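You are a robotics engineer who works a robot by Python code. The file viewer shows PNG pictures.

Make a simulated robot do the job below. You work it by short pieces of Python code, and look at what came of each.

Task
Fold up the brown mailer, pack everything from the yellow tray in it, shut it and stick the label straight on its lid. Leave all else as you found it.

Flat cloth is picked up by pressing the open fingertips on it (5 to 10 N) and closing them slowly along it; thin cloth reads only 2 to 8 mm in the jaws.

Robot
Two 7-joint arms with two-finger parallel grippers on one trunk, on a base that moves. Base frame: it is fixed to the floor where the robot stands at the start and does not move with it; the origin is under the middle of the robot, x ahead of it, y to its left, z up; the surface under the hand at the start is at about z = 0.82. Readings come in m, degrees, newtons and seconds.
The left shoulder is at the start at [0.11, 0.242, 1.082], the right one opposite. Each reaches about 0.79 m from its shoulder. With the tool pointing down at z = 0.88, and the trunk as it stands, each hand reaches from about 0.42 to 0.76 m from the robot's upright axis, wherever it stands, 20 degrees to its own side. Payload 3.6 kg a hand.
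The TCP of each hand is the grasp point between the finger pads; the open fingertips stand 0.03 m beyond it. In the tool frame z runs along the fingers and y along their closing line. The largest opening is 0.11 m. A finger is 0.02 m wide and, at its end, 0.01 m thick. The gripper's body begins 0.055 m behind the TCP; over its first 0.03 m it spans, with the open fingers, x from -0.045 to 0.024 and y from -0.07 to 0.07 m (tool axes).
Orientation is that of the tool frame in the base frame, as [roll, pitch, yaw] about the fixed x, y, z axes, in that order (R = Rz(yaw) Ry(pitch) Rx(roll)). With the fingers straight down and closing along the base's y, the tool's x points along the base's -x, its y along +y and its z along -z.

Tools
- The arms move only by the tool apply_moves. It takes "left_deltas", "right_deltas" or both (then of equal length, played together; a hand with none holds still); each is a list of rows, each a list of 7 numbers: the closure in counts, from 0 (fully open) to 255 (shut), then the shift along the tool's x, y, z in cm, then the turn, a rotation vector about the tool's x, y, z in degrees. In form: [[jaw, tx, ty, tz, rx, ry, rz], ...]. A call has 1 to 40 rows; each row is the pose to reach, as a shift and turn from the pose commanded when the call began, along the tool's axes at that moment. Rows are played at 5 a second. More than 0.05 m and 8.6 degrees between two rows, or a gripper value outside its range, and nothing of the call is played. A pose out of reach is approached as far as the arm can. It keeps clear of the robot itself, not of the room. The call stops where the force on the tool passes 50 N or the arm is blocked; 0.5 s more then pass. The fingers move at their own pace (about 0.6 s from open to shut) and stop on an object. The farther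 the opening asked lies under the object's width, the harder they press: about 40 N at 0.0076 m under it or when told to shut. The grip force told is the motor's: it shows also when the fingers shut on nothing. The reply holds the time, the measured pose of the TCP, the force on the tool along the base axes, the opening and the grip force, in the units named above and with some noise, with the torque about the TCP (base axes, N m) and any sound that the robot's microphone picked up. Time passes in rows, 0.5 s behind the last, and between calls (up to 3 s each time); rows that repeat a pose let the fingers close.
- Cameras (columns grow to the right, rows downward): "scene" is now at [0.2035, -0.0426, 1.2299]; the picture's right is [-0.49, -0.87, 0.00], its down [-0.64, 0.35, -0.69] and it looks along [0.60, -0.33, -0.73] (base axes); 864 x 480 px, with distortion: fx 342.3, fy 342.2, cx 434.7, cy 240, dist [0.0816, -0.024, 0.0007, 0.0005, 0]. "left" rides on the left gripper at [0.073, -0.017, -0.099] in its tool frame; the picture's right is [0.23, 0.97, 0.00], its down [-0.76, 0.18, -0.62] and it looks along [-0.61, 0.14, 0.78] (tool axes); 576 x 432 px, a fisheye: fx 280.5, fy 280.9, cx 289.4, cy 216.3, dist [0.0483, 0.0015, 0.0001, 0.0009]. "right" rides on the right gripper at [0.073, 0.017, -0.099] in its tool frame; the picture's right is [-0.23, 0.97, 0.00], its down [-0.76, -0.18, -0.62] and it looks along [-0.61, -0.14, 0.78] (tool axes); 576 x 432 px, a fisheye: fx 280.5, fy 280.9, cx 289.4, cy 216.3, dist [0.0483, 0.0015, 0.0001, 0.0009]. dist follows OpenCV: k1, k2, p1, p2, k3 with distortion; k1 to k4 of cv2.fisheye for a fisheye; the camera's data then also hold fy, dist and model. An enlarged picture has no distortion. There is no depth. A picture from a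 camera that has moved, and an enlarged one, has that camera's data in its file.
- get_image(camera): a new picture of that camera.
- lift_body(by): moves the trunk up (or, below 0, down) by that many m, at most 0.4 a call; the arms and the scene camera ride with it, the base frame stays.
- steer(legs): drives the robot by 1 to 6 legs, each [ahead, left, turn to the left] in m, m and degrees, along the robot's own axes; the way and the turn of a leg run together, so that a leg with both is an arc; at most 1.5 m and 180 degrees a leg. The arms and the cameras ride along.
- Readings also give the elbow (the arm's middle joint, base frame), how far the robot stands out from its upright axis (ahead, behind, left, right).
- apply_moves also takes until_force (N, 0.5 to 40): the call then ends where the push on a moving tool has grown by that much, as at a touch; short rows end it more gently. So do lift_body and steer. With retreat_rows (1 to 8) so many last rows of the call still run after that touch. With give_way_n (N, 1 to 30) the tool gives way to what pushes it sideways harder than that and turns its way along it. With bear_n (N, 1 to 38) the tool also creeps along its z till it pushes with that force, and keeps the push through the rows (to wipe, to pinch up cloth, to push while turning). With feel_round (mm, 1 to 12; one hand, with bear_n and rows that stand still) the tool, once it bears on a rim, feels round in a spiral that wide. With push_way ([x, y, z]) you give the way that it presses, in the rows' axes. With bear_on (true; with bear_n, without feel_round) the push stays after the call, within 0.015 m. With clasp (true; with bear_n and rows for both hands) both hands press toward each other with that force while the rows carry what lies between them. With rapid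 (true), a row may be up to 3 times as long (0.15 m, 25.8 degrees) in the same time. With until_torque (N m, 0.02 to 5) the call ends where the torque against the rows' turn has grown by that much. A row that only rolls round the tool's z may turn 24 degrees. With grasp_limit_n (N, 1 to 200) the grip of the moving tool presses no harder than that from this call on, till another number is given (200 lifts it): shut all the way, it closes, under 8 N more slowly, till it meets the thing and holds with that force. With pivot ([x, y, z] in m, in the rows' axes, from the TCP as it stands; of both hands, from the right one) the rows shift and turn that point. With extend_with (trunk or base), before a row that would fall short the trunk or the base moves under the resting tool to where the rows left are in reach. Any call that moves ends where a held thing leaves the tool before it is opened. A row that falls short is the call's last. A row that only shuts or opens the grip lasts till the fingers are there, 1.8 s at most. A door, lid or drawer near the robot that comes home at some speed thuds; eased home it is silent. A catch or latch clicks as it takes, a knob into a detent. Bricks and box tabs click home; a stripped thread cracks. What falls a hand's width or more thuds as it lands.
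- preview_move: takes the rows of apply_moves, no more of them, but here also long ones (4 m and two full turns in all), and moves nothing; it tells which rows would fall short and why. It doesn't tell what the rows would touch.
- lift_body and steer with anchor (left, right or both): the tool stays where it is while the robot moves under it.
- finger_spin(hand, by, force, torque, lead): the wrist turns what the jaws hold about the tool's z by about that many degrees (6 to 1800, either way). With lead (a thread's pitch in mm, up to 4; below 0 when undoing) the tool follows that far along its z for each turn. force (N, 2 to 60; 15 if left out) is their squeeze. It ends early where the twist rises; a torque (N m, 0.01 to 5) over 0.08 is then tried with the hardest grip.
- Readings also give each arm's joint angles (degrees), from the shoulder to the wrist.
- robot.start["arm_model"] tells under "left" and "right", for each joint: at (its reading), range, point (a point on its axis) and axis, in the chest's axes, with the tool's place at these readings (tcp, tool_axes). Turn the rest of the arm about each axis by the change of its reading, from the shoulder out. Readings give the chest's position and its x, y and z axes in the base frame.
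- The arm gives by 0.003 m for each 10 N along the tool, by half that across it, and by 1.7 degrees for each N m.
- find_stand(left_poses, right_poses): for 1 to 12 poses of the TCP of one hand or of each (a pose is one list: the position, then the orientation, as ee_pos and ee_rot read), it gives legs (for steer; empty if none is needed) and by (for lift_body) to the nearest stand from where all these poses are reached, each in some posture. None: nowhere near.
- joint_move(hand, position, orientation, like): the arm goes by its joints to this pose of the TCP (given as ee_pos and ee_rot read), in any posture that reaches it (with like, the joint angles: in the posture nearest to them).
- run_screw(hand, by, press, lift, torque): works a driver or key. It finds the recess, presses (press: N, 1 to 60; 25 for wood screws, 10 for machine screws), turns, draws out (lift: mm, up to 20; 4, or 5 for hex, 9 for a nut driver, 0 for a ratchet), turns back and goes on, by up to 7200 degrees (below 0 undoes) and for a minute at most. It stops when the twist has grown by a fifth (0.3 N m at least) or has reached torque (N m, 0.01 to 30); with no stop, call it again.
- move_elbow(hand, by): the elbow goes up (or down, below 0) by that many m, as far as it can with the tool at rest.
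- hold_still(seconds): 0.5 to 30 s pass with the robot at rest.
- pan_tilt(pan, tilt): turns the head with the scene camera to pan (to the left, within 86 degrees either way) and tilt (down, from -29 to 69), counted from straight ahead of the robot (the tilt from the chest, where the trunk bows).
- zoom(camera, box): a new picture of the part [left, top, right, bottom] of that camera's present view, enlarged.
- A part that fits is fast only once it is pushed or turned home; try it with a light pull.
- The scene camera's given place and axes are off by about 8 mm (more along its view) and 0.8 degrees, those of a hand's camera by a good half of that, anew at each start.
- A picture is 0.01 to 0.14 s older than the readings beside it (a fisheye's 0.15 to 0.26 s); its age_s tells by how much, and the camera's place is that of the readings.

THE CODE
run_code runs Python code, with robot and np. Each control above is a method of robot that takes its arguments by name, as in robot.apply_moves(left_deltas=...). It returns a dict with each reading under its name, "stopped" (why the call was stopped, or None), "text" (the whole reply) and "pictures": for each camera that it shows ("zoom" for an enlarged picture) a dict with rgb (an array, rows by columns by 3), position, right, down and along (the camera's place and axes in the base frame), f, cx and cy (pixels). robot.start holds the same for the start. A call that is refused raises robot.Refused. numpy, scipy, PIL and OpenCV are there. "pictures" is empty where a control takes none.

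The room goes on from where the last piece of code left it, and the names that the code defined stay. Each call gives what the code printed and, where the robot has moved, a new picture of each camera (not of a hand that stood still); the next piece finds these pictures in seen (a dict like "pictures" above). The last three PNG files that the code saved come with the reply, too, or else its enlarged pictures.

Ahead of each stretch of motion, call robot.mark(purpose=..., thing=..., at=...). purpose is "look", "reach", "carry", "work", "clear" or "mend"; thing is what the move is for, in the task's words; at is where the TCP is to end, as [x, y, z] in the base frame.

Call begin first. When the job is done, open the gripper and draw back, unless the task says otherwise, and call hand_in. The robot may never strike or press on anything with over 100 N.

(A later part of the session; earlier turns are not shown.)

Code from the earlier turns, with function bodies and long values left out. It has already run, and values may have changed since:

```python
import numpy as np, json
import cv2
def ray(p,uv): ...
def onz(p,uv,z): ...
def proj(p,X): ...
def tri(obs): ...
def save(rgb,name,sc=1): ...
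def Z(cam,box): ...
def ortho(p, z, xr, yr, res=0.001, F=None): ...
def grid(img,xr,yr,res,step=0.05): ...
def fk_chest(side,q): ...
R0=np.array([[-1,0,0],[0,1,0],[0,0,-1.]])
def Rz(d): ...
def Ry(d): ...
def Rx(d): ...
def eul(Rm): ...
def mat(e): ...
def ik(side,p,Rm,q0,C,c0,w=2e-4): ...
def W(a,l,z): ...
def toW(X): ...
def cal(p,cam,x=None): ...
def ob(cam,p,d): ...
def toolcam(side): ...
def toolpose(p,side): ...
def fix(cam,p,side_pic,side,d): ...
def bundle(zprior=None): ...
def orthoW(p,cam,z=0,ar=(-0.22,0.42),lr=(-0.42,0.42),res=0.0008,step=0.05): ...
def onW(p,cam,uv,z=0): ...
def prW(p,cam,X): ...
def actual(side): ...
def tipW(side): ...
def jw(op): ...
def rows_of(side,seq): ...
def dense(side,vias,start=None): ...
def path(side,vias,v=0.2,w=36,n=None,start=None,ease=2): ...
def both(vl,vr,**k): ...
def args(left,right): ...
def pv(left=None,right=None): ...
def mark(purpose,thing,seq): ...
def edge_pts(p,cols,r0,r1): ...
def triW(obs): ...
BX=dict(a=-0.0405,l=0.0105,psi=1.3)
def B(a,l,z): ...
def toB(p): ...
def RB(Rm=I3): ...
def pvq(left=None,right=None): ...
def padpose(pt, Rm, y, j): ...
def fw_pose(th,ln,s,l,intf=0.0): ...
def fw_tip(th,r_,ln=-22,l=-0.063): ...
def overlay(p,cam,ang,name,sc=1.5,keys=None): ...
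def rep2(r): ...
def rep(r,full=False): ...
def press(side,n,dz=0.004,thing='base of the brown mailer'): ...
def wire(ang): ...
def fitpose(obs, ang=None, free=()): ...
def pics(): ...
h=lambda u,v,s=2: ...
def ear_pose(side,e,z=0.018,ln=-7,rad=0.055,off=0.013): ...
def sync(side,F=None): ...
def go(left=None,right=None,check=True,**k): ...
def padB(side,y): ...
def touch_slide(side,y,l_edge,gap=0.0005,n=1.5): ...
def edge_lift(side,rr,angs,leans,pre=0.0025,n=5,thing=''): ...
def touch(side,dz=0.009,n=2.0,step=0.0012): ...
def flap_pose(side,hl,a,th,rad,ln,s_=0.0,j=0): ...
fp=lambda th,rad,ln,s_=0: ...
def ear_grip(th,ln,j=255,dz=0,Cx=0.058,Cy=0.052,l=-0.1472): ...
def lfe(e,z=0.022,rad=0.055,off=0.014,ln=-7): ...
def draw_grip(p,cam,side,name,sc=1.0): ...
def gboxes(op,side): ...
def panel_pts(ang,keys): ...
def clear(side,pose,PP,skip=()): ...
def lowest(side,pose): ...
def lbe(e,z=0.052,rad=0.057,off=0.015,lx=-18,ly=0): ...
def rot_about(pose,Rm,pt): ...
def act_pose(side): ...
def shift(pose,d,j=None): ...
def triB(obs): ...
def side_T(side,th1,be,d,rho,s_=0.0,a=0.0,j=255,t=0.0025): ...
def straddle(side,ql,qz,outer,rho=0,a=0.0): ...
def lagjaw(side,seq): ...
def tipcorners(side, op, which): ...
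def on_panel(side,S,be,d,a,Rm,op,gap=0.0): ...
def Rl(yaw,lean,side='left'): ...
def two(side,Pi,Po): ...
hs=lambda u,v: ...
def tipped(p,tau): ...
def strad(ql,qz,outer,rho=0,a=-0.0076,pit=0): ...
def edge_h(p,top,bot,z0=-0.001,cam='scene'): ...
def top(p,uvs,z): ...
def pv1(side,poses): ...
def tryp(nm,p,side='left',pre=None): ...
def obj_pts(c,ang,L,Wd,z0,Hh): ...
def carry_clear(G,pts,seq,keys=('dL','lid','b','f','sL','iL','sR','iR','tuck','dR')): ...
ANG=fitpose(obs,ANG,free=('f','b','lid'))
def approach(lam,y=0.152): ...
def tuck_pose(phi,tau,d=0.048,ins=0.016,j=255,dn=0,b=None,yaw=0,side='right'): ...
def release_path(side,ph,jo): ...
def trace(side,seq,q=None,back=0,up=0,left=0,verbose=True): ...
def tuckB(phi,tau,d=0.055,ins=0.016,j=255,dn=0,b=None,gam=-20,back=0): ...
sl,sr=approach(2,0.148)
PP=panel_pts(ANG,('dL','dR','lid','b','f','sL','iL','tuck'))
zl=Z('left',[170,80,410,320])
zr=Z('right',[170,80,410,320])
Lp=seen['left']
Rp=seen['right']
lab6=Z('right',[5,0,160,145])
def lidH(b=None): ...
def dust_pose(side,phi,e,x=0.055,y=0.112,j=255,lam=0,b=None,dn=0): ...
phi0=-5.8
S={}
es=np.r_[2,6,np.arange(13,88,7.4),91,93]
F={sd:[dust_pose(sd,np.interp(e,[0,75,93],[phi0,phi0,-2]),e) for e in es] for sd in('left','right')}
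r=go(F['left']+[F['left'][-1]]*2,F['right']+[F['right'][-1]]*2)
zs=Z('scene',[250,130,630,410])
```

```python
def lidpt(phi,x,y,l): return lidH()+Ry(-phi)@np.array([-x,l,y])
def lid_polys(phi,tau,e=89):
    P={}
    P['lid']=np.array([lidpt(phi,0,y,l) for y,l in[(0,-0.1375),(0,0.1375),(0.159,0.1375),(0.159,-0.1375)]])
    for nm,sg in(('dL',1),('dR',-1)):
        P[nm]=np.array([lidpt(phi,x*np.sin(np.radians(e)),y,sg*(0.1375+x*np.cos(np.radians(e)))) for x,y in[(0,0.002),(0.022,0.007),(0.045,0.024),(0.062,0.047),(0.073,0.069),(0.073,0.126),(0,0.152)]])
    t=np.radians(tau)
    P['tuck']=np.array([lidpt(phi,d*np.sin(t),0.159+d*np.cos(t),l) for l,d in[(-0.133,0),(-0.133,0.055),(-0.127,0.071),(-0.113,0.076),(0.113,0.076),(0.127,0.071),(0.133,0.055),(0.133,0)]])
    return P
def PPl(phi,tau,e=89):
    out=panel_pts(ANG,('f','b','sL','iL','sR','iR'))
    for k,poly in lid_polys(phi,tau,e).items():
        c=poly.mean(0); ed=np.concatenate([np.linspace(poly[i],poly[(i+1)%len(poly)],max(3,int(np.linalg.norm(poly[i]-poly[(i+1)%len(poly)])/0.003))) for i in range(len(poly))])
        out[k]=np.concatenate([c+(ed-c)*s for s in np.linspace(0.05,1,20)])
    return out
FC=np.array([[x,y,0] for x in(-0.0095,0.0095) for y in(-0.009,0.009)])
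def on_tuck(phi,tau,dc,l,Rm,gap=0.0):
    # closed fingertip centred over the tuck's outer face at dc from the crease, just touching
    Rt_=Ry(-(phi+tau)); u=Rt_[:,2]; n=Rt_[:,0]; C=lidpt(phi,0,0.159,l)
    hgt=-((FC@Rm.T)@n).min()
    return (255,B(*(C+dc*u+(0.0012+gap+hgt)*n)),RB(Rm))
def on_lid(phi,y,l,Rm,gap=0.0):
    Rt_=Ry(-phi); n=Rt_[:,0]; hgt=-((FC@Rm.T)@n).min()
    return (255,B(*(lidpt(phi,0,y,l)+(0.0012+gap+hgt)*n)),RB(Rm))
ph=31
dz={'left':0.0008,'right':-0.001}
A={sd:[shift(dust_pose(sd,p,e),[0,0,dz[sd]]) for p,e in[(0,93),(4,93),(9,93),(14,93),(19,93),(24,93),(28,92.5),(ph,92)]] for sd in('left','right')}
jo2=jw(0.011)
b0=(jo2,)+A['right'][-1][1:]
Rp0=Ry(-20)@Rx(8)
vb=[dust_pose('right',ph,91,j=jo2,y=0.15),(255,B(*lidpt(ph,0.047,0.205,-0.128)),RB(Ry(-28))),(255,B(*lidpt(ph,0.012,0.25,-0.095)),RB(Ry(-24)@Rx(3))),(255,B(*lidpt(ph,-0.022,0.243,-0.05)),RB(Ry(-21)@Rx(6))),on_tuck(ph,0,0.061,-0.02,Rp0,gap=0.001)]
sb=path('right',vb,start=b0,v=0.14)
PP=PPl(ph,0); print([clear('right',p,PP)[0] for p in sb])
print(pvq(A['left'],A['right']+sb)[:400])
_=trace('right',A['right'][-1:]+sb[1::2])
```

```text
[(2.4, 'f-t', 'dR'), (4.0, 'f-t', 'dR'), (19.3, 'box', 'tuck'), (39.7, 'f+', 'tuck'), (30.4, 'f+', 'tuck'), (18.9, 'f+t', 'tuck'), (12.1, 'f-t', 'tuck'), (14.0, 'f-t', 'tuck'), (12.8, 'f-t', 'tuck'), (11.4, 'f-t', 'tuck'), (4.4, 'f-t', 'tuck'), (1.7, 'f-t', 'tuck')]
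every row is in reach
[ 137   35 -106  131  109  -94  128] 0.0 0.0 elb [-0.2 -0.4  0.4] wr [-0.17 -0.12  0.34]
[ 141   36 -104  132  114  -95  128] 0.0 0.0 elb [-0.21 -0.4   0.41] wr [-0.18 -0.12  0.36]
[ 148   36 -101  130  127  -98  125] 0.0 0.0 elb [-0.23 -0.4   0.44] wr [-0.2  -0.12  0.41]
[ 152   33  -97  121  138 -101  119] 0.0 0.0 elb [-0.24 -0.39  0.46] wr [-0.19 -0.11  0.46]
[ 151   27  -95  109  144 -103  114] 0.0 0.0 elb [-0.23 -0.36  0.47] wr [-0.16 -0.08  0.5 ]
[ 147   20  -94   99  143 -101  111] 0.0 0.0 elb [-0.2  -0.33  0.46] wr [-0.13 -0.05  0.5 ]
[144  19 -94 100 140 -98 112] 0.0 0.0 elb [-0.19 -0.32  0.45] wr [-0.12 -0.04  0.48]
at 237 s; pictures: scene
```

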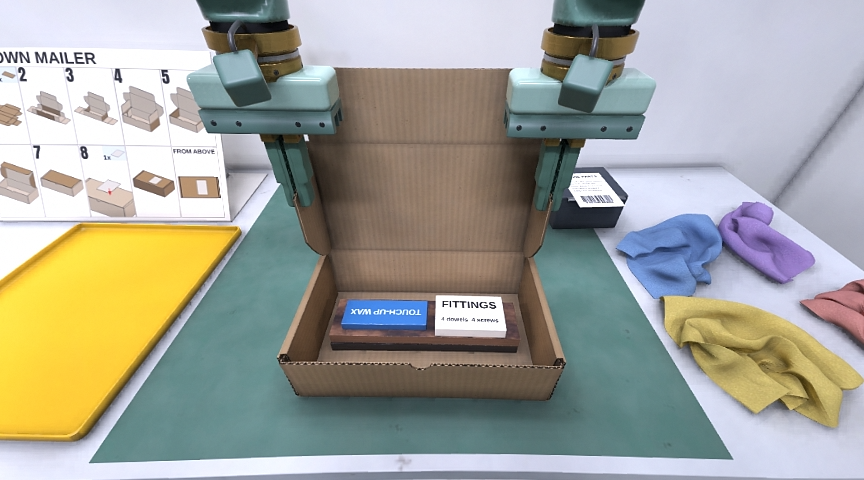

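```python
def hand_pts(side,pose):
    j,tip,Rw=pose; Rb=Rz(-BX['psi'])@Rw@R0; t=toB(tip)-Rb[:,2]*0.03; out=[]
    for nm,(lo,hi) in gboxes(0.11*(1-j/255),side).items():
        g=np.array([[x,y,z] for x in np.linspace(lo[0],hi[0],4) for y in np.linspace(lo[1],hi[1],5) for z in np.linspace(lo[2],hi[2],5)]); out.append(t+g@Rb.T)
    return np.concatenate(out)
def hh(pl,pr): return clear('left',pl,{'R':hand_pts('right',pr)})[0]
def stop_pose(ph,gap=0.0015,y=0.098,pit=-14,rol=40):
    Rm=Ry(pit)@Rx(-rol); best=None
    for x in np.arange(0.075,0.11,0.0005):
        p=padpose(lidpt(ph,x,y,0.128),Rm,-0.01,255)
        if clear('left',p,{'dL':PPs})[0][0]>=gap*1000: return p,x
PPs=PPl(ph,0,86.5)['dL']
Lstop,xs=stop_pose(ph); print(xs,toB(Lstop[1]),lowest('left',Lstop))
c0=(jo2,)+A['left'][-1][1:]
vc=[dust_pose('left',ph,91,j=jo2,x=0.075,y=0.112),dust_pose('left',ph,91,j=jo2,x=0.094,y=0.108),(255,shift(Lstop,[-0.008,0.0,-0.001])[1],RB(Ry(-24)@Rx(-20))),Lstop]
sc=path('left',vc,start=c0,v=0.08,w=36)
PP=PPl(ph,0,88); print([clear('left',p,PP)[0] for p in sc])
D_=[on_tuck(p,t,dc,-0.02,Ry(pt)@Rx(ro)) for p,t,dc,pt,ro in[(31.5,8,0.061,-20,8),(32,20,0.061,-20,9),(32.5,35,0.060,-18,10),(33,50,0.059,-15,12),(33,65,0.059,-12,13),(33,78,0.061,-10,14),(33,88,0.063,-8,15)]]
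print([clear('left',Lstop,PPl(33,t,88),skip=[('f-','dL'),('f+','dL')])[0] for t in(0,30,60,88,100)])
print([clear('right',p,PPl(33,t,88))[:2] for p,t in zip(D_,(8,20,35,50,65,78,88))][-2:])
print([hh(Lstop,p) for p in D_])
RL=lambda pt:Ry(pt)@Rx(-18)
ve=[shift(Lstop,[-0.006,0.03,0.008]),(255,B(0.015,0.178,0.16),RB(Ry(-8)@Rx(-32))),(255,B(0.068,0.135,0.178),RB(Ry(0)@Rx(-24))),on_lid(33,0.09,0.07,RL(3),gap=0.002)]
se=path('left',ve,start=Lstop,v=0.13); print([clear('left',p,PPl(33,88,88))[0] for p in se]); print([hh(p,D_[-1]) for p in se[-3:]])
Fk=[(38,91,0.064,-7),(45,94,0.065,-6),(52,97,0.066,-5),(58,99,0.066,-4),(62,100,0.065,-3),(66,100,0.054,-3)]
FL=[on_lid(p,0.09,0.07,RL(3-8*(p-33)/33)) for p,t,dc,pt in Fk]; FR=[on_tuck(p,t,dc,-0.02,Ry(pt)@Rx(15)) for p,t,dc,pt in Fk]
for a_,b_,k in zip(FL,FR,Fk): print(k,np.round(toB(a_[1]),3),np.round(toB(b_[1]),3),hh(a_,b_),clear('right',b_,PPl(k[0],k[1],89),skip=[('f-','tuck'),('f+','tuck')])[0],'tuck tip',np.round(lid_polys(k[0],k[1])['tuck'][3],3))
nL=[A['left'][3],A['left'][-1]]; nR=[A['right'][3],A['right'][-1]]
nL+=[nL[-1]]*4; nR+=sb[2::3]
nL+=sc[2::3]+[Lstop]; nR+=[nR[-1]]*(len(nL)-len(nR))
nR+=D_; nL+=[Lstop]*len(D_)
nL+=se[2::3]+[se[-1]]; nR+=[nR[-1]]*(len(nL)-len(nR))
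nL+=FL; nR+=FR
print(len(nL),pvq(nL,nR)[:600])
```

```text
0.09250000000000001 [-0.041   0.1357  0.1116] (array([-0.049,  0.143,  0.103]), 'f+t')
[(1.1, 'f+t', 'dL'), (1.6, 'f+t', 'dL'), (2.5, 'f+t', 'dL'), (12.1, 'f+', 'dL'), (13.8, 'f-', 'dL'), (14.3, 'f-', 'dL'), (13.3, 'f-', 'dL'), (10.0, 'f-', 'dL'), (5.4, 'f-', 'dL'), (2.9, 'f-', 'dL'), (2.1, 'f-', 'dL')]
[(20.1, 'f+t', 'iL'), (20.1, 'body', 'tuck'), (11.7, 'body', 'tuck'), (20.1, 'f+t', 'iL'), (20.1, 'f+t', 'iL')]
[[(1.6, 'f-t', 'tuck'), (3.2, 'f+t', 'tuck')], [(1.4, 'f-t', 'tuck'), (3.3, 'f+t', 'tuck')]]
[(162.7, 'body', 'R'), (160.1, 'body', 'R'), (157.5, 'body', 'R'), (155.3, 'body', 'R'), (154.6, 'body', 'R'), (149.8, 'body', 'R'), (146.5, 'body', 'R')]
[(5.0, 'f-t', 'dL'), (14.0, 'f-t', 'dL'), (23.1, 'f-t', 'dL'), (27.1, 'f-t', 'dL'), (30.0, 'f-t', 'dL'), (30.4, 'f-t', 'dL'), (22.0, 'f-t', 'dL'), (21.9, 'f-t', 'dL'), (26.5, 'f+t', 'dL'), (23.9, 'f+t', 'lid'), (15.9, 'f+t', 'lid'), (6.4, 'f+t', 'lid'), (3.3, 'f+t', 'lid')]
[(83.0, 'cam', 'R'), (64.3, 'cam', 'R'), (58.5, 'cam', 'R')]
(38, 91, 0.064, -7) [0.04  0.07  0.159] [-0.066 -0.02   0.173] (59.3, 'cam', 'R') (47.6, 'f+', 'lid') tuck tip [-0.07  -0.113  0.159]
(45, 94, 0.065, -6) [0.031 0.07  0.152] [-0.075 -0.02   0.151] (62.6, 'cam', 'R') (41.7, 'body', 'tuck') tuck tip [-0.075 -0.113  0.137]
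(52, 97, 0.066, -5) [0.022 0.07  0.144] [-0.081 -0.02   0.128] (66.0, 'cam', 'R') (30.0, 'body', 'lid') tuck tip [-0.077 -0.113  0.114]
(58, 99, 0.066, -4) [0.016 0.07  0.137] [-0.083 -0.02   0.109] (61.3, 'body', 'R') (20.0, 'body', 'lid') tuck tip [-0.077 -0.113  0.096]
(62, 100, 0.065, -3) [0.012 0.07  0.131] [-0.084 -0.02   0.098] (56.1, 'body', 'R') (12.6, 'f-t', 'f') tuck tip [-0.077 -0.113  0.084]
(66, 100, 0.054, -3) [0.008 0.07  0.126] [-0.082 -0.02   0.096] (49.8, 'body', 'R') (11.2, 'f-t', 'f') tuck tip [-0.076 -0.113  0.072]
28 every row is in reach
at 237 s; pictures: scene
```

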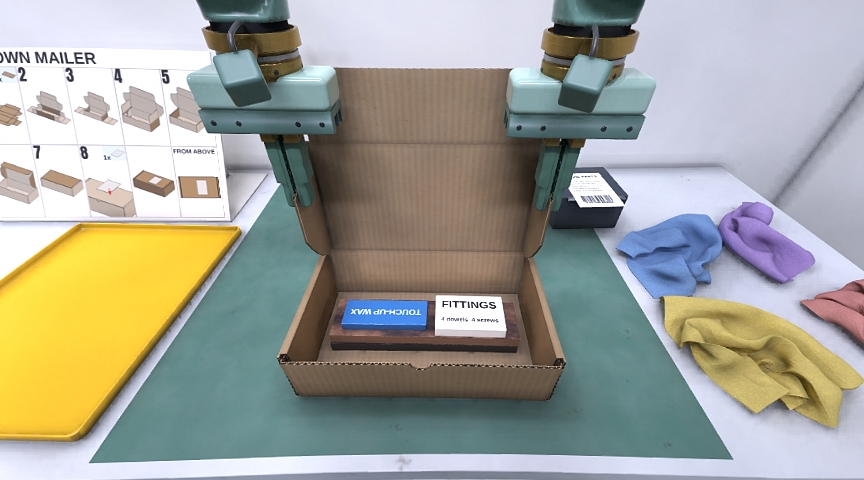

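```python
mark('work','lid of the brown mailer',A['left'])
r=go(A['left']+[A['left'][-1]]*2,A['right']+[A['right'][-1]]*2)
zs=Z('scene',[250,130,630,410]); zl=Z('left',[200,20,400,220]); zr=Z('right',[180,20,380,220])
save(zs['rgb'],'c.png',1.5); save(zl['rgb'],'a.png',1.2); save(zr['rgb'],'b.png',1.2)
```

```text
t=239.5 stopped=None
 l tcp[-0.0608  0.1467  0.1785] tip[-0.045   0.1463  0.153 ] F[-0.6  0.6  2. ] T[ 0.06 -0.29 -0.03] op 0.0018 gf 20.8 elb[-0.23  0.42  0.43] q[ 149   39 -119  133  104  -79  117]
 r tcp[-0.0693 -0.124   0.177 ] tip[-0.0535 -0.1244  0.1515] F[ 1.4 -1.5  3.7] T[ 0.02 -0.15  0.04] op 0.0019 gf 18.7 elb[-0.21 -0.39  0.43] q[ 146   33 -115  132  107  -84  126]
 >> left joints allow a turn about the tool's z of: [300.0, -60.0] | right joints allow a turn about the tool's z of: [50.0, -310.0] | stops so far: 1, the hardest at 51 N
   mean left [-0.61  1.    3.26]
   mean right [ 0.33 -0.28  1.66]
   box tip left [-0.0187  0.1353  0.152 ] planned [-0.0176  0.1356  0.15  ] rot err [ 0.  -0.7  0.1]
   box tip right [-0.019  -0.1355  0.1505] planned [-0.0176 -0.1356  0.1482] rot err [ 0.  -0.8  0.1]
at 240 s; pictures: scene, right, left, c.png, a.png, b.png
```

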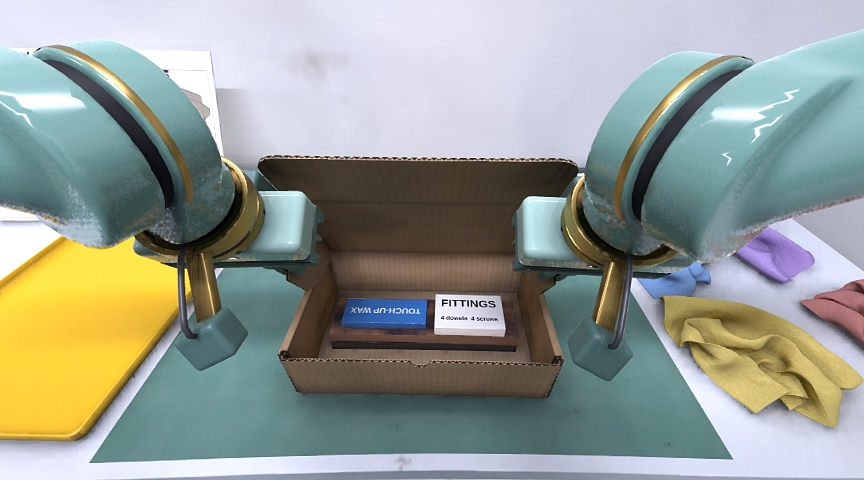

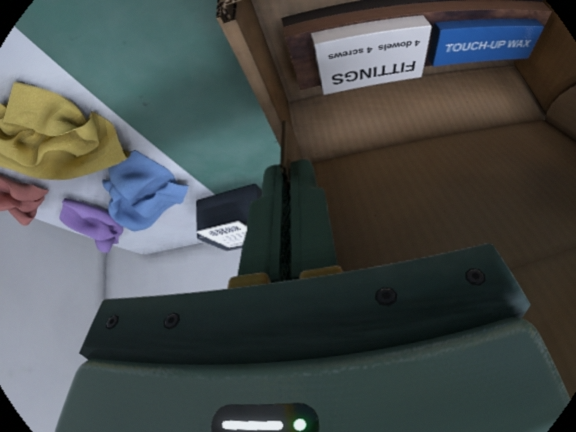

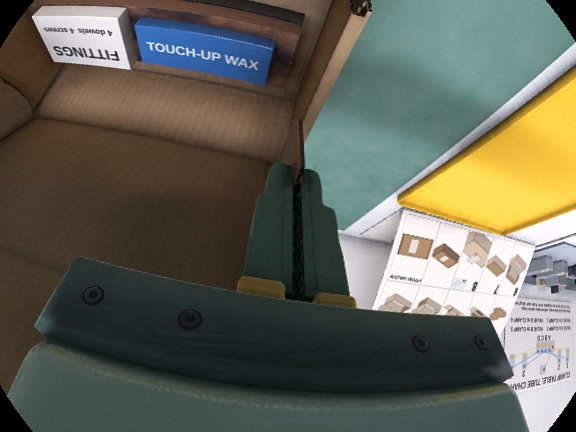

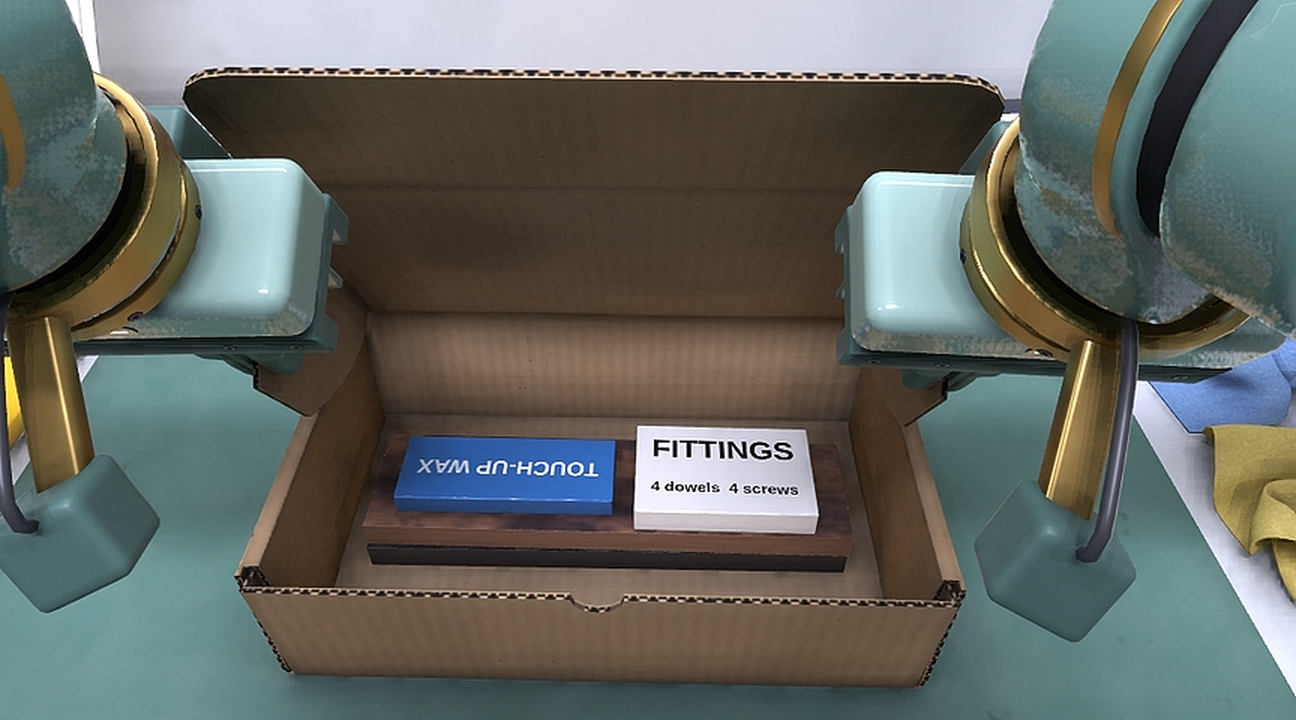

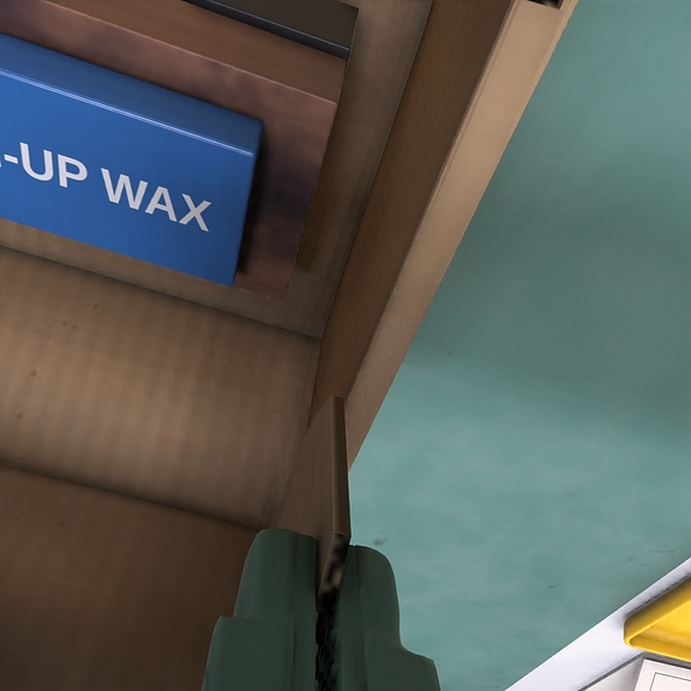

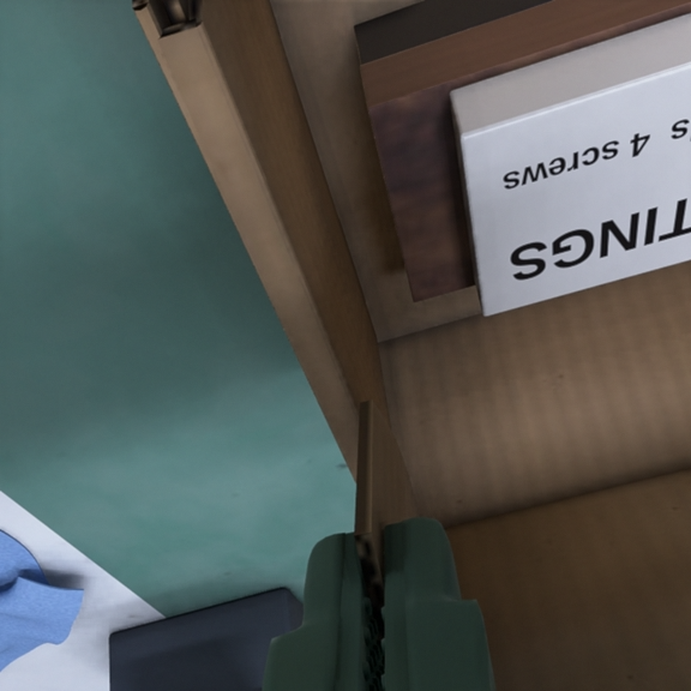

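```python
Lp=seen['left'];Rp=seen['right']
h12=lambda u,v:h(u,v,1.2)
print('L flap low',triB([(zl,'left',h12(337,398)),(zs,'scene',hs(310,414))]),'top',triB([(zl,'left',h12(341,535)),(zs,'scene',hs(256,388))]))
print('R flap low',triB([(zr,'right',h12(364,402)),(zs,'scene',hs(907,424))]),'top',triB([(zr,'right',h12(362,535)),(zs,'scene',hs(945,400))]))
print('model',np.round(lid_polys(31,0,92)['dL'][4:6],4))
print('back floor L',triB([(zl,'left',h12(322,338)),(zs,'scene',hs(385,415))]),'R',triB([(zr,'right',h12(378,342)),(zs,'scene',hs(850,421))]))
print('spine front R',triB([(zr,'right',h12(200,28)),(zs,'scene',hs(940,581))]),'outer',triB([(zr,'right',h12(135,8)),(zs,'scene',hs(963,592))]))
zl2=Z('left',[335,0,385,40]); zr2=Z('right',[205,0,255,40]); save(zl2['rgb'],'a.png'); save(zr2['rgb'],'b.png')
def over2(p,cam,phi,tau,name,sc=1.5,e=90):
    im=cv2.resize(np.asarray(p['rgb']).astype(np.uint8),None,fx=sc,fy=sc,interpolation=cv2.INTER_CUBIC); q=cal(p,cam)
    Pw=wire(ANG); PL=dict(lid_polys(phi,tau,e),f=Pw['f'],sL=Pw['sL'],sR=Pw['sR'])
    for k,poly in PL.items():
        pts=np.concatenate([np.linspace(poly[i],poly[(i+1)%len(poly)],10) for i in range(len(poly))])
        X=np.array([W(*B(*x)) for x in pts]); ok=(X-q['position'])@q['along']>0.01; uv=(proj(q,X)+0.5)*sc-0.5
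        for i in range(len(uv)-1):
            if ok[i] and ok[i+1] and np.abs(uv[i:i+2]).max()<5000: cv2.line(im,tuple(np.round(uv[i]*8).astype(int)),tuple(np.round(uv[i+1]*8).astype(int)),(255,0,0),1,cv2.LINE_AA,3)
    save(im,name)
over2(zs,'scene',31,0,'c.png',e=92)
```

```text
L flap low (array([-0.0093,  0.135 ,  0.1015]), array([0.0003, 0.0003])) top (array([-0.0427,  0.1336,  0.1538]), array([0.0001, 0.0001]))
R flap low (array([-0.0097, -0.1365,  0.1028]), array([0.0007, 0.0007])) top (array([-0.0416, -0.1355,  0.1534]), array([0., 0.]))
model [[-0.0109  0.135   0.1031]
 [-0.0402  0.135   0.1519]]
back floor L (array([0.0788, 0.1403, 0.0026]), array([0.0006, 0.0006])) R (array([ 0.0817, -0.14  ,  0.0019]), array([0.001, 0.001]))
spine front R (array([-0.069 , -0.1447,  0.0718]), array([0.0002, 0.0002])) outer (array([-0.0755, -0.1524,  0.0742]), array([0.0004, 0.0004]))
at 240 s; pictures: a.png, b.png, c.png
```

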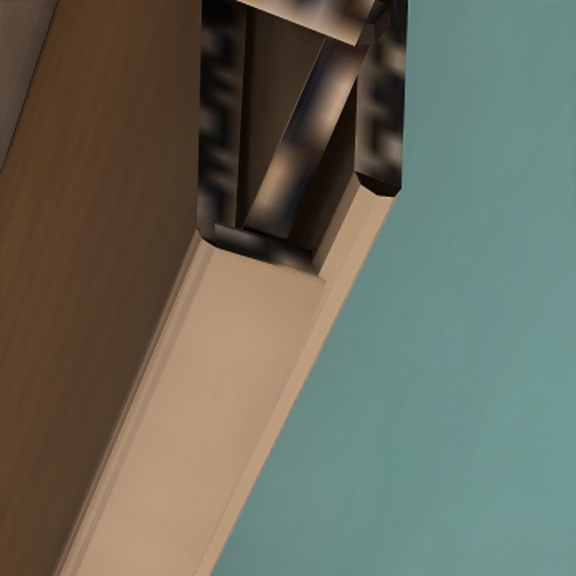

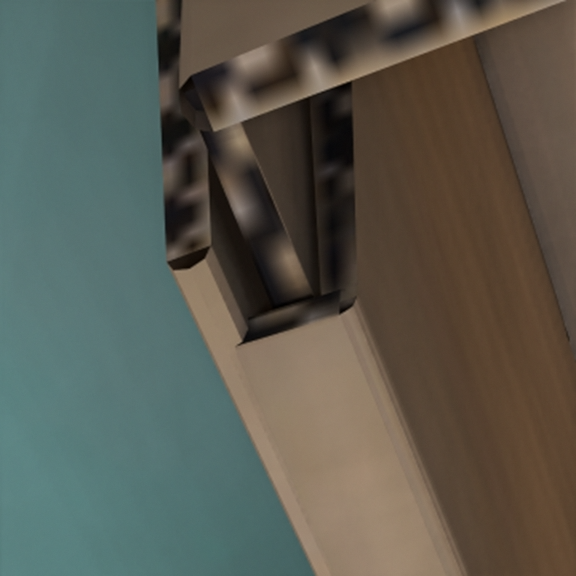

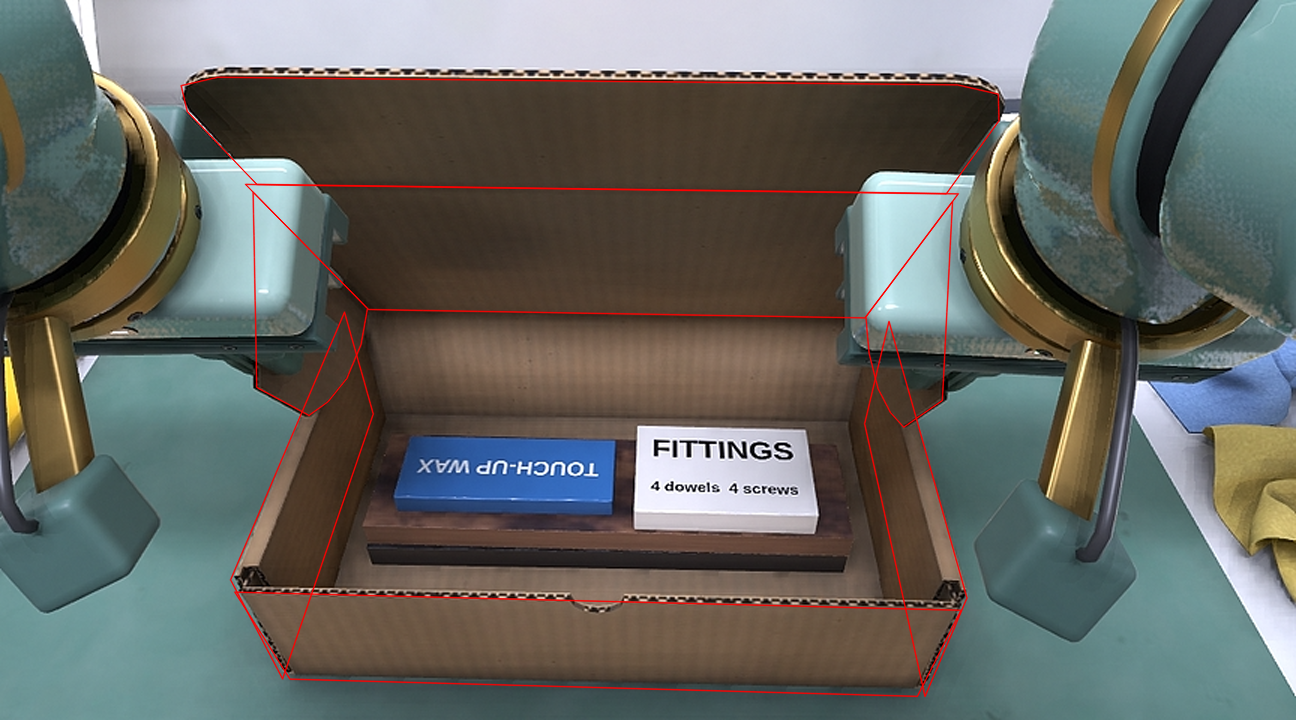

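```python
b0=(jo2,)+tipW('right')
vb=[shift(dust_pose('right',ph,91,j=jo2,y=0.15),[0,-0.001,0]),(255,B(*lidpt(ph,0.047,0.205,-0.128)),RB(Ry(-28))),(255,B(*lidpt(ph,0.012,0.253,-0.095)),RB(Ry(-24)@Rx(3))),(255,B(*lidpt(ph,-0.026,0.245,-0.05)),RB(Ry(-21)@Rx(6))),on_tuck(ph,0,0.061,-0.02,Rp0,gap=0.002)]
sb=[shift(b0,[0,-0.001,0.001])]+path('right',vb,start=shift(b0,[0,-0.001,0.001]),v=0.14)
sb=[((jo2 if i<4 else 255),p[1],p[2]) for i,p in enumerate(sb)]
mark('reach','tuck flap of the brown mailer',sb)
r=go(right=sb+[sb[-1]]*2)
zs=Z('scene',[250,130,630,410]); over2(zs,'scene',31,0,'c.png',e=90)
```

```text
t=242.6 stopped=None
 l tcp[-0.0608  0.1467  0.1785] tip[-0.045   0.1463  0.153 ] F[-1.2  0.7  4.6] T[ 0.08 -0.25 -0.02] op 0.0018 gf 20.8 elb[-0.23  0.42  0.43] q[ 148   39 -120  133  104  -79  117]
 r tcp[-0.0565 -0.0118  0.3065] tip[-0.046  -0.0078  0.2787] F[0.3 0.2 0.6] T[0.03 0.01 0.  ] op 0.0000 gf 31.3 elb[-0.2  -0.32  0.46] q[146  18 -96 100 140 -96 110]
 >> right joints allow a turn about the tool's z of: [80.0, -330.0] | stops so far: 1, the hardest at 51 N
   mean left [-0.95  0.77  4.17]
   mean right [0.08 0.21 0.24]
   box tip right [-0.0151 -0.0188  0.2777] planned [-0.0152 -0.02    0.2767] rot err [ 0.2 -0.3 -0. ]
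at 243 s; pictures: scene, right, c.png
```

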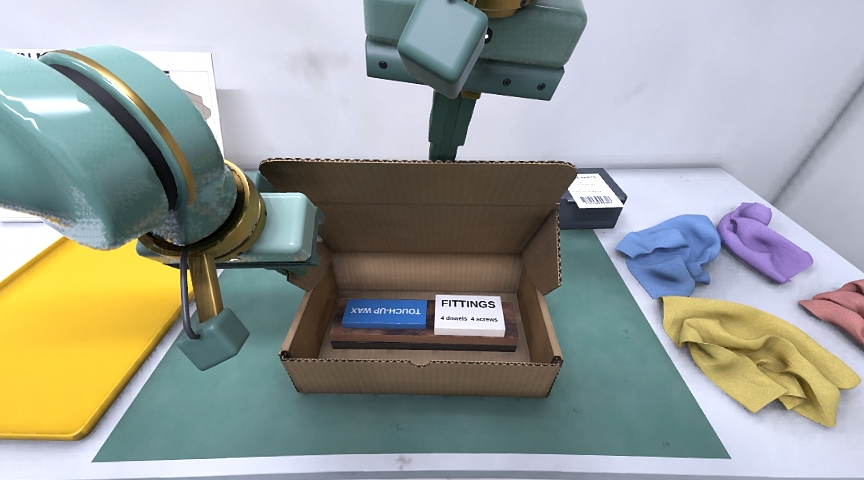

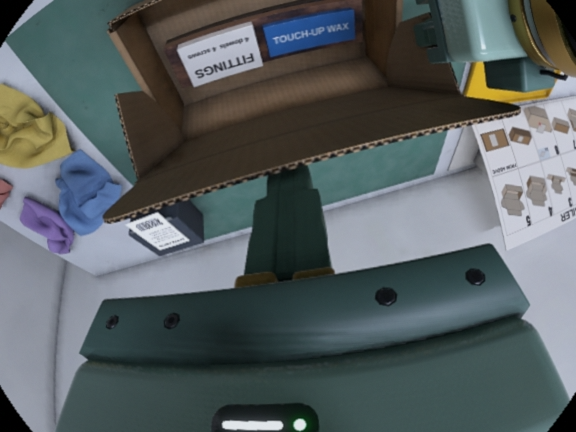

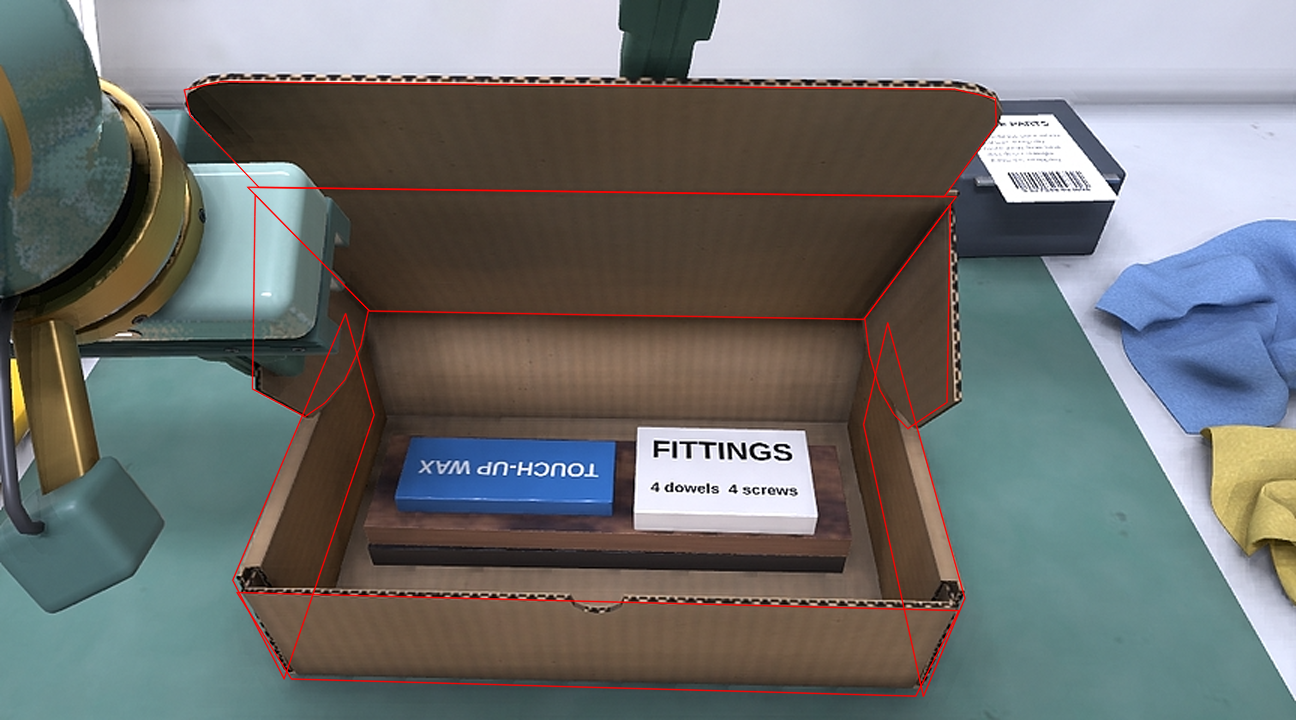

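```python
Lstop,xs=stop_pose(ph,gap=0.0015,y=0.10,rol=44); print(xs,toB(Lstop[1]),lowest('left',Lstop))
c0=shift((jo2,)+tipW('left'),[0,0.0015,0.0015])
vc=[shift(dust_pose('left',ph,91,j=jo2,x=0.075,y=0.113),[0,0.001,0]),shift(dust_pose('left',ph,91,j=jo2,x=0.095,y=0.110),[0,0.001,0]),(255,shift(Lstop,[-0.009,0.0,0.0])[1],RB(Ry(-24)@Rx(-22))),Lstop]
sc=[c0]+path('left',vc,start=c0,v=0.09,w=36)
sc=[((jo2 if i<5 else 255),p[1],p[2]) for i,p in enumerate(sc)]
PP=PPl(ph,0,88); print([clear('left',p,PP)[0] for p in sc])
print([clear('left',Lstop,PPl(33,t,88),skip=[('f-','dL'),('f+','dL'),('f+','iL'),('f+','sL')])[0] for t in(0,30,45,60,75,88,100)])
mark('reach','lid of the brown mailer',sc)
r=go(left=sc+[sc[-1]]*2)
zs=Z('scene',[250,130,630,410]); over2(zs,'scene',29,8,'c.png',e=87); zl=Z('left',[180,60,420,300]); save(zl['rgb'],'a.png',1.3)
```

```text
0.09200000000000001 [-0.0415  0.1352  0.1131] (array([-0.05 ,  0.142,  0.104]), 'f+t')
[(2.5, 'f+t', 'dL'), (2.4, 'f+t', 'dL'), (2.6, 'f+t', 'dL'), (6.8, 'f+t', 'dL'), (14.2, 'f+', 'dL'), (14.5, 'f-', 'dL'), (14.7, 'f-', 'dL'), (13.3, 'f-', 'dL'), (9.9, 'f-', 'dL'), (5.5, 'f-', 'dL'), (3.1, 'f-', 'dL'), (2.6, 'f-', 'dL')]
[(28.9, 'f-t', 'iL'), (24.5, 'body', 'tuck'), (18.9, 'body', 'tuck'), (18.5, 'body', 'tuck'), (25.0, 'body', 'tuck'), (28.9, 'f-t', 'iL'), (27.5, 'f-', 'tuck')]
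t=245.7 stopped=None
 l tcp[-0.0726  0.1699  0.1356] tip[-0.068   0.1489  0.1147] F[0.  0.  0.1] T[ 0.04 -0.05  0.04] op 0.0001 gf 6.6 elb[-0.29  0.52  0.3 ] q[ 124   69 -110  125  131  -50   50]
 r tcp[-0.0563 -0.012   0.3063] tip[-0.0458 -0.0081  0.2785] F[ 1.4 -0.3  0.5] T[-0.03  0.02  0.02] op 0.0000 gf 31.5 elb[-0.2  -0.32  0.46] q[146  19 -96 100 140 -96 110]
 >> left joints allow a turn about the tool's z of: [230.0, -140.0] | stops so far: 1, the hardest at 51 N
   mean left [-0.3   0.15  0.04]
   mean right [1.   0.23 0.53]
   box tip left [-0.0417  0.1372  0.1137] planned [-0.0415  0.1352  0.1131] rot err [-0.1 -0.1  0.1]
at 246 s; pictures: scene, left, c.png, a.png
```

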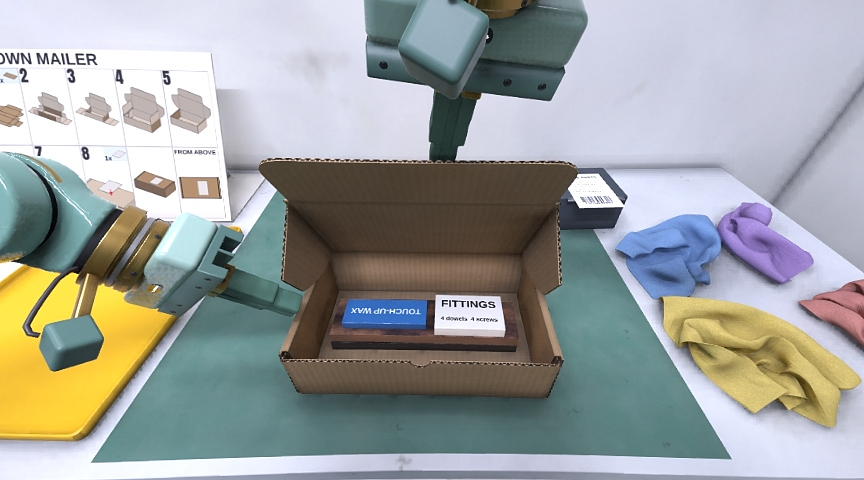

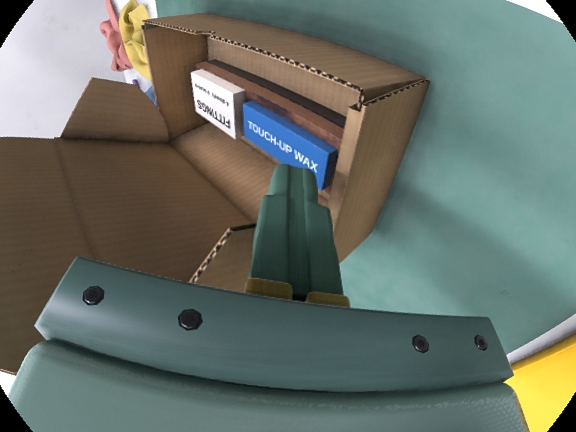

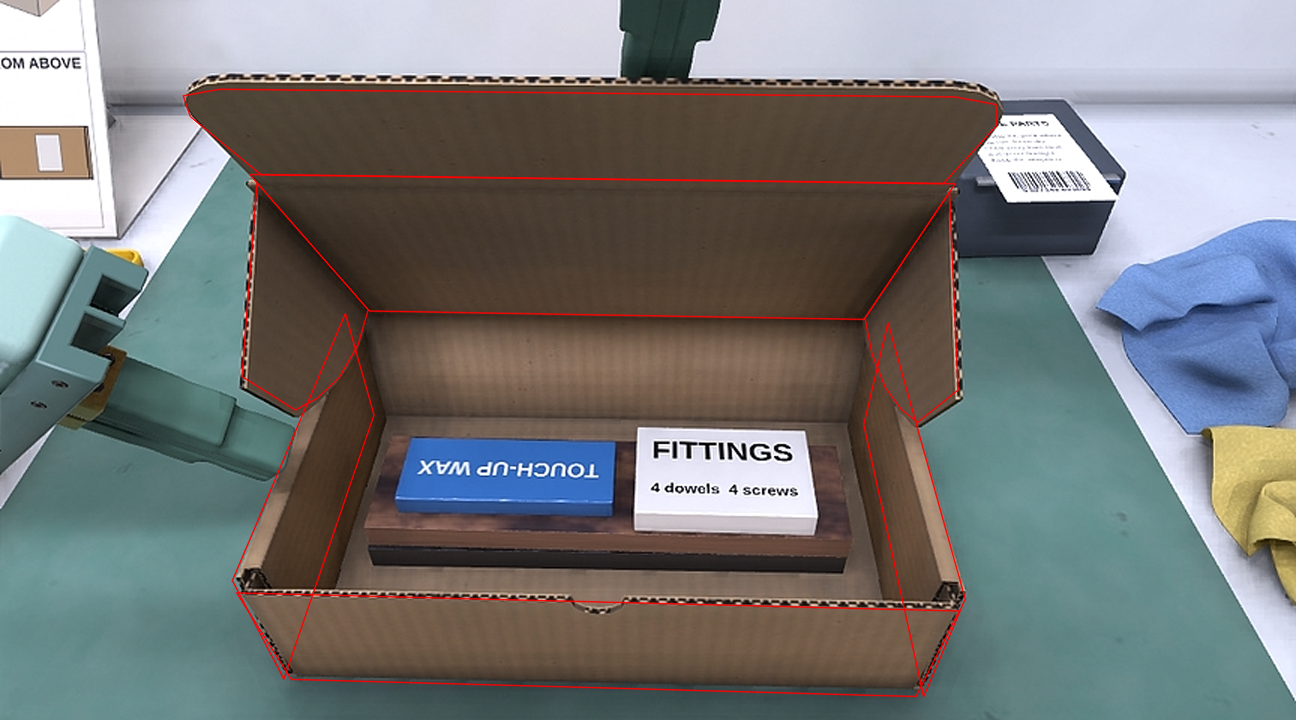

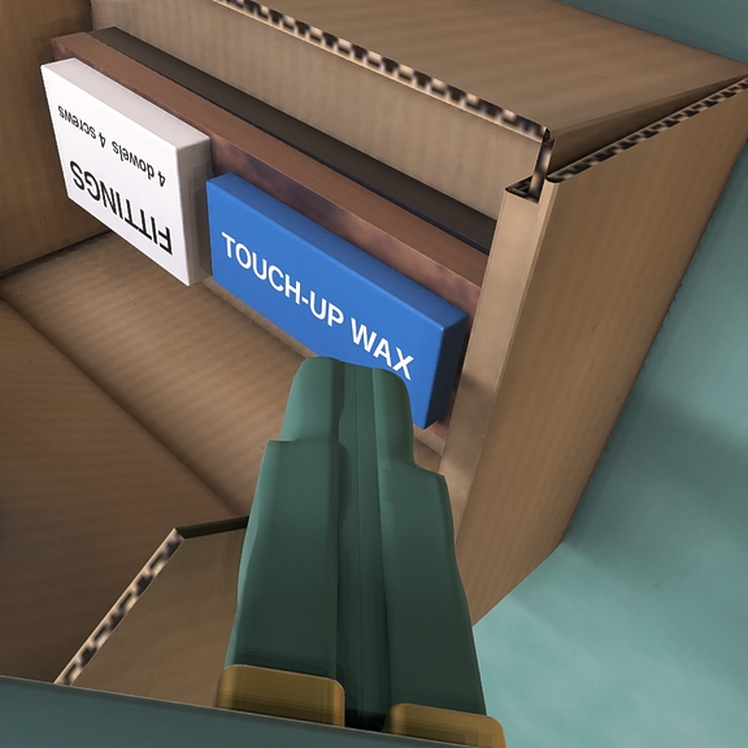

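```python
D_=[on_tuck(p,t,dc,-0.02,Ry(pt)@Rx(ro)) for p,t,dc,pt,ro in[(31.5,8,0.061,-20,8),(32.5,20,0.061,-20,9),(33,35,0.060,-18,10),(33.5,50,0.059,-15,12),(33.5,65,0.059,-12,13),(33.5,78,0.061,-10,14),(33.5,87,0.063,-8,15)]]
sd_=path('right',D_,v=0.06)
mark('work','tuck flap of the brown mailer',sd_)
r=go(right=sd_+[sd_[-1]]*2)
zs=Z('scene',[250,130,630,410]); over2(zs,'scene',33.5,87,'c.png',e=87); P=pics(); over2(P['left'],'left',33.5,87,'a.png',sc=1.8,e=87)
```

```text
t=248.3 stopped=None
 l tcp[-0.0724  0.1698  0.1379] tip[-0.0677  0.1488  0.117 ] F[-1.7  0.4 -1.3] T[ 0.    0.   -0.02] op 0.0001 gf 7.0 elb[-0.29  0.52  0.3 ] q[ 124   69 -110  125  131  -50   50]
 r tcp[-0.0947 -0.0165  0.2189] tip[-0.0904 -0.0086  0.1903] F[ 1.  -0.4  3.8] T[ 0.02 -0.02 -0.02] op 0.0000 gf 30.8 elb[-0.17 -0.35  0.4 ] q[135  25 -96 113 134 -84 111]
 >> right joints allow a turn about the tool's z of: [100.0, -330.0] | stops so far: 1, the hardest at 51 N
   mean left [-1.57  0.04 -0.52]
   mean right [ 1.17 -0.32  3.98]
   box tip right [-0.0594 -0.0209  0.1893] planned [-0.0584 -0.02    0.1881] rot err [ 0.4 -0.2  0.1]
at 248 s; pictures: scene, right, c.png, a.png
```

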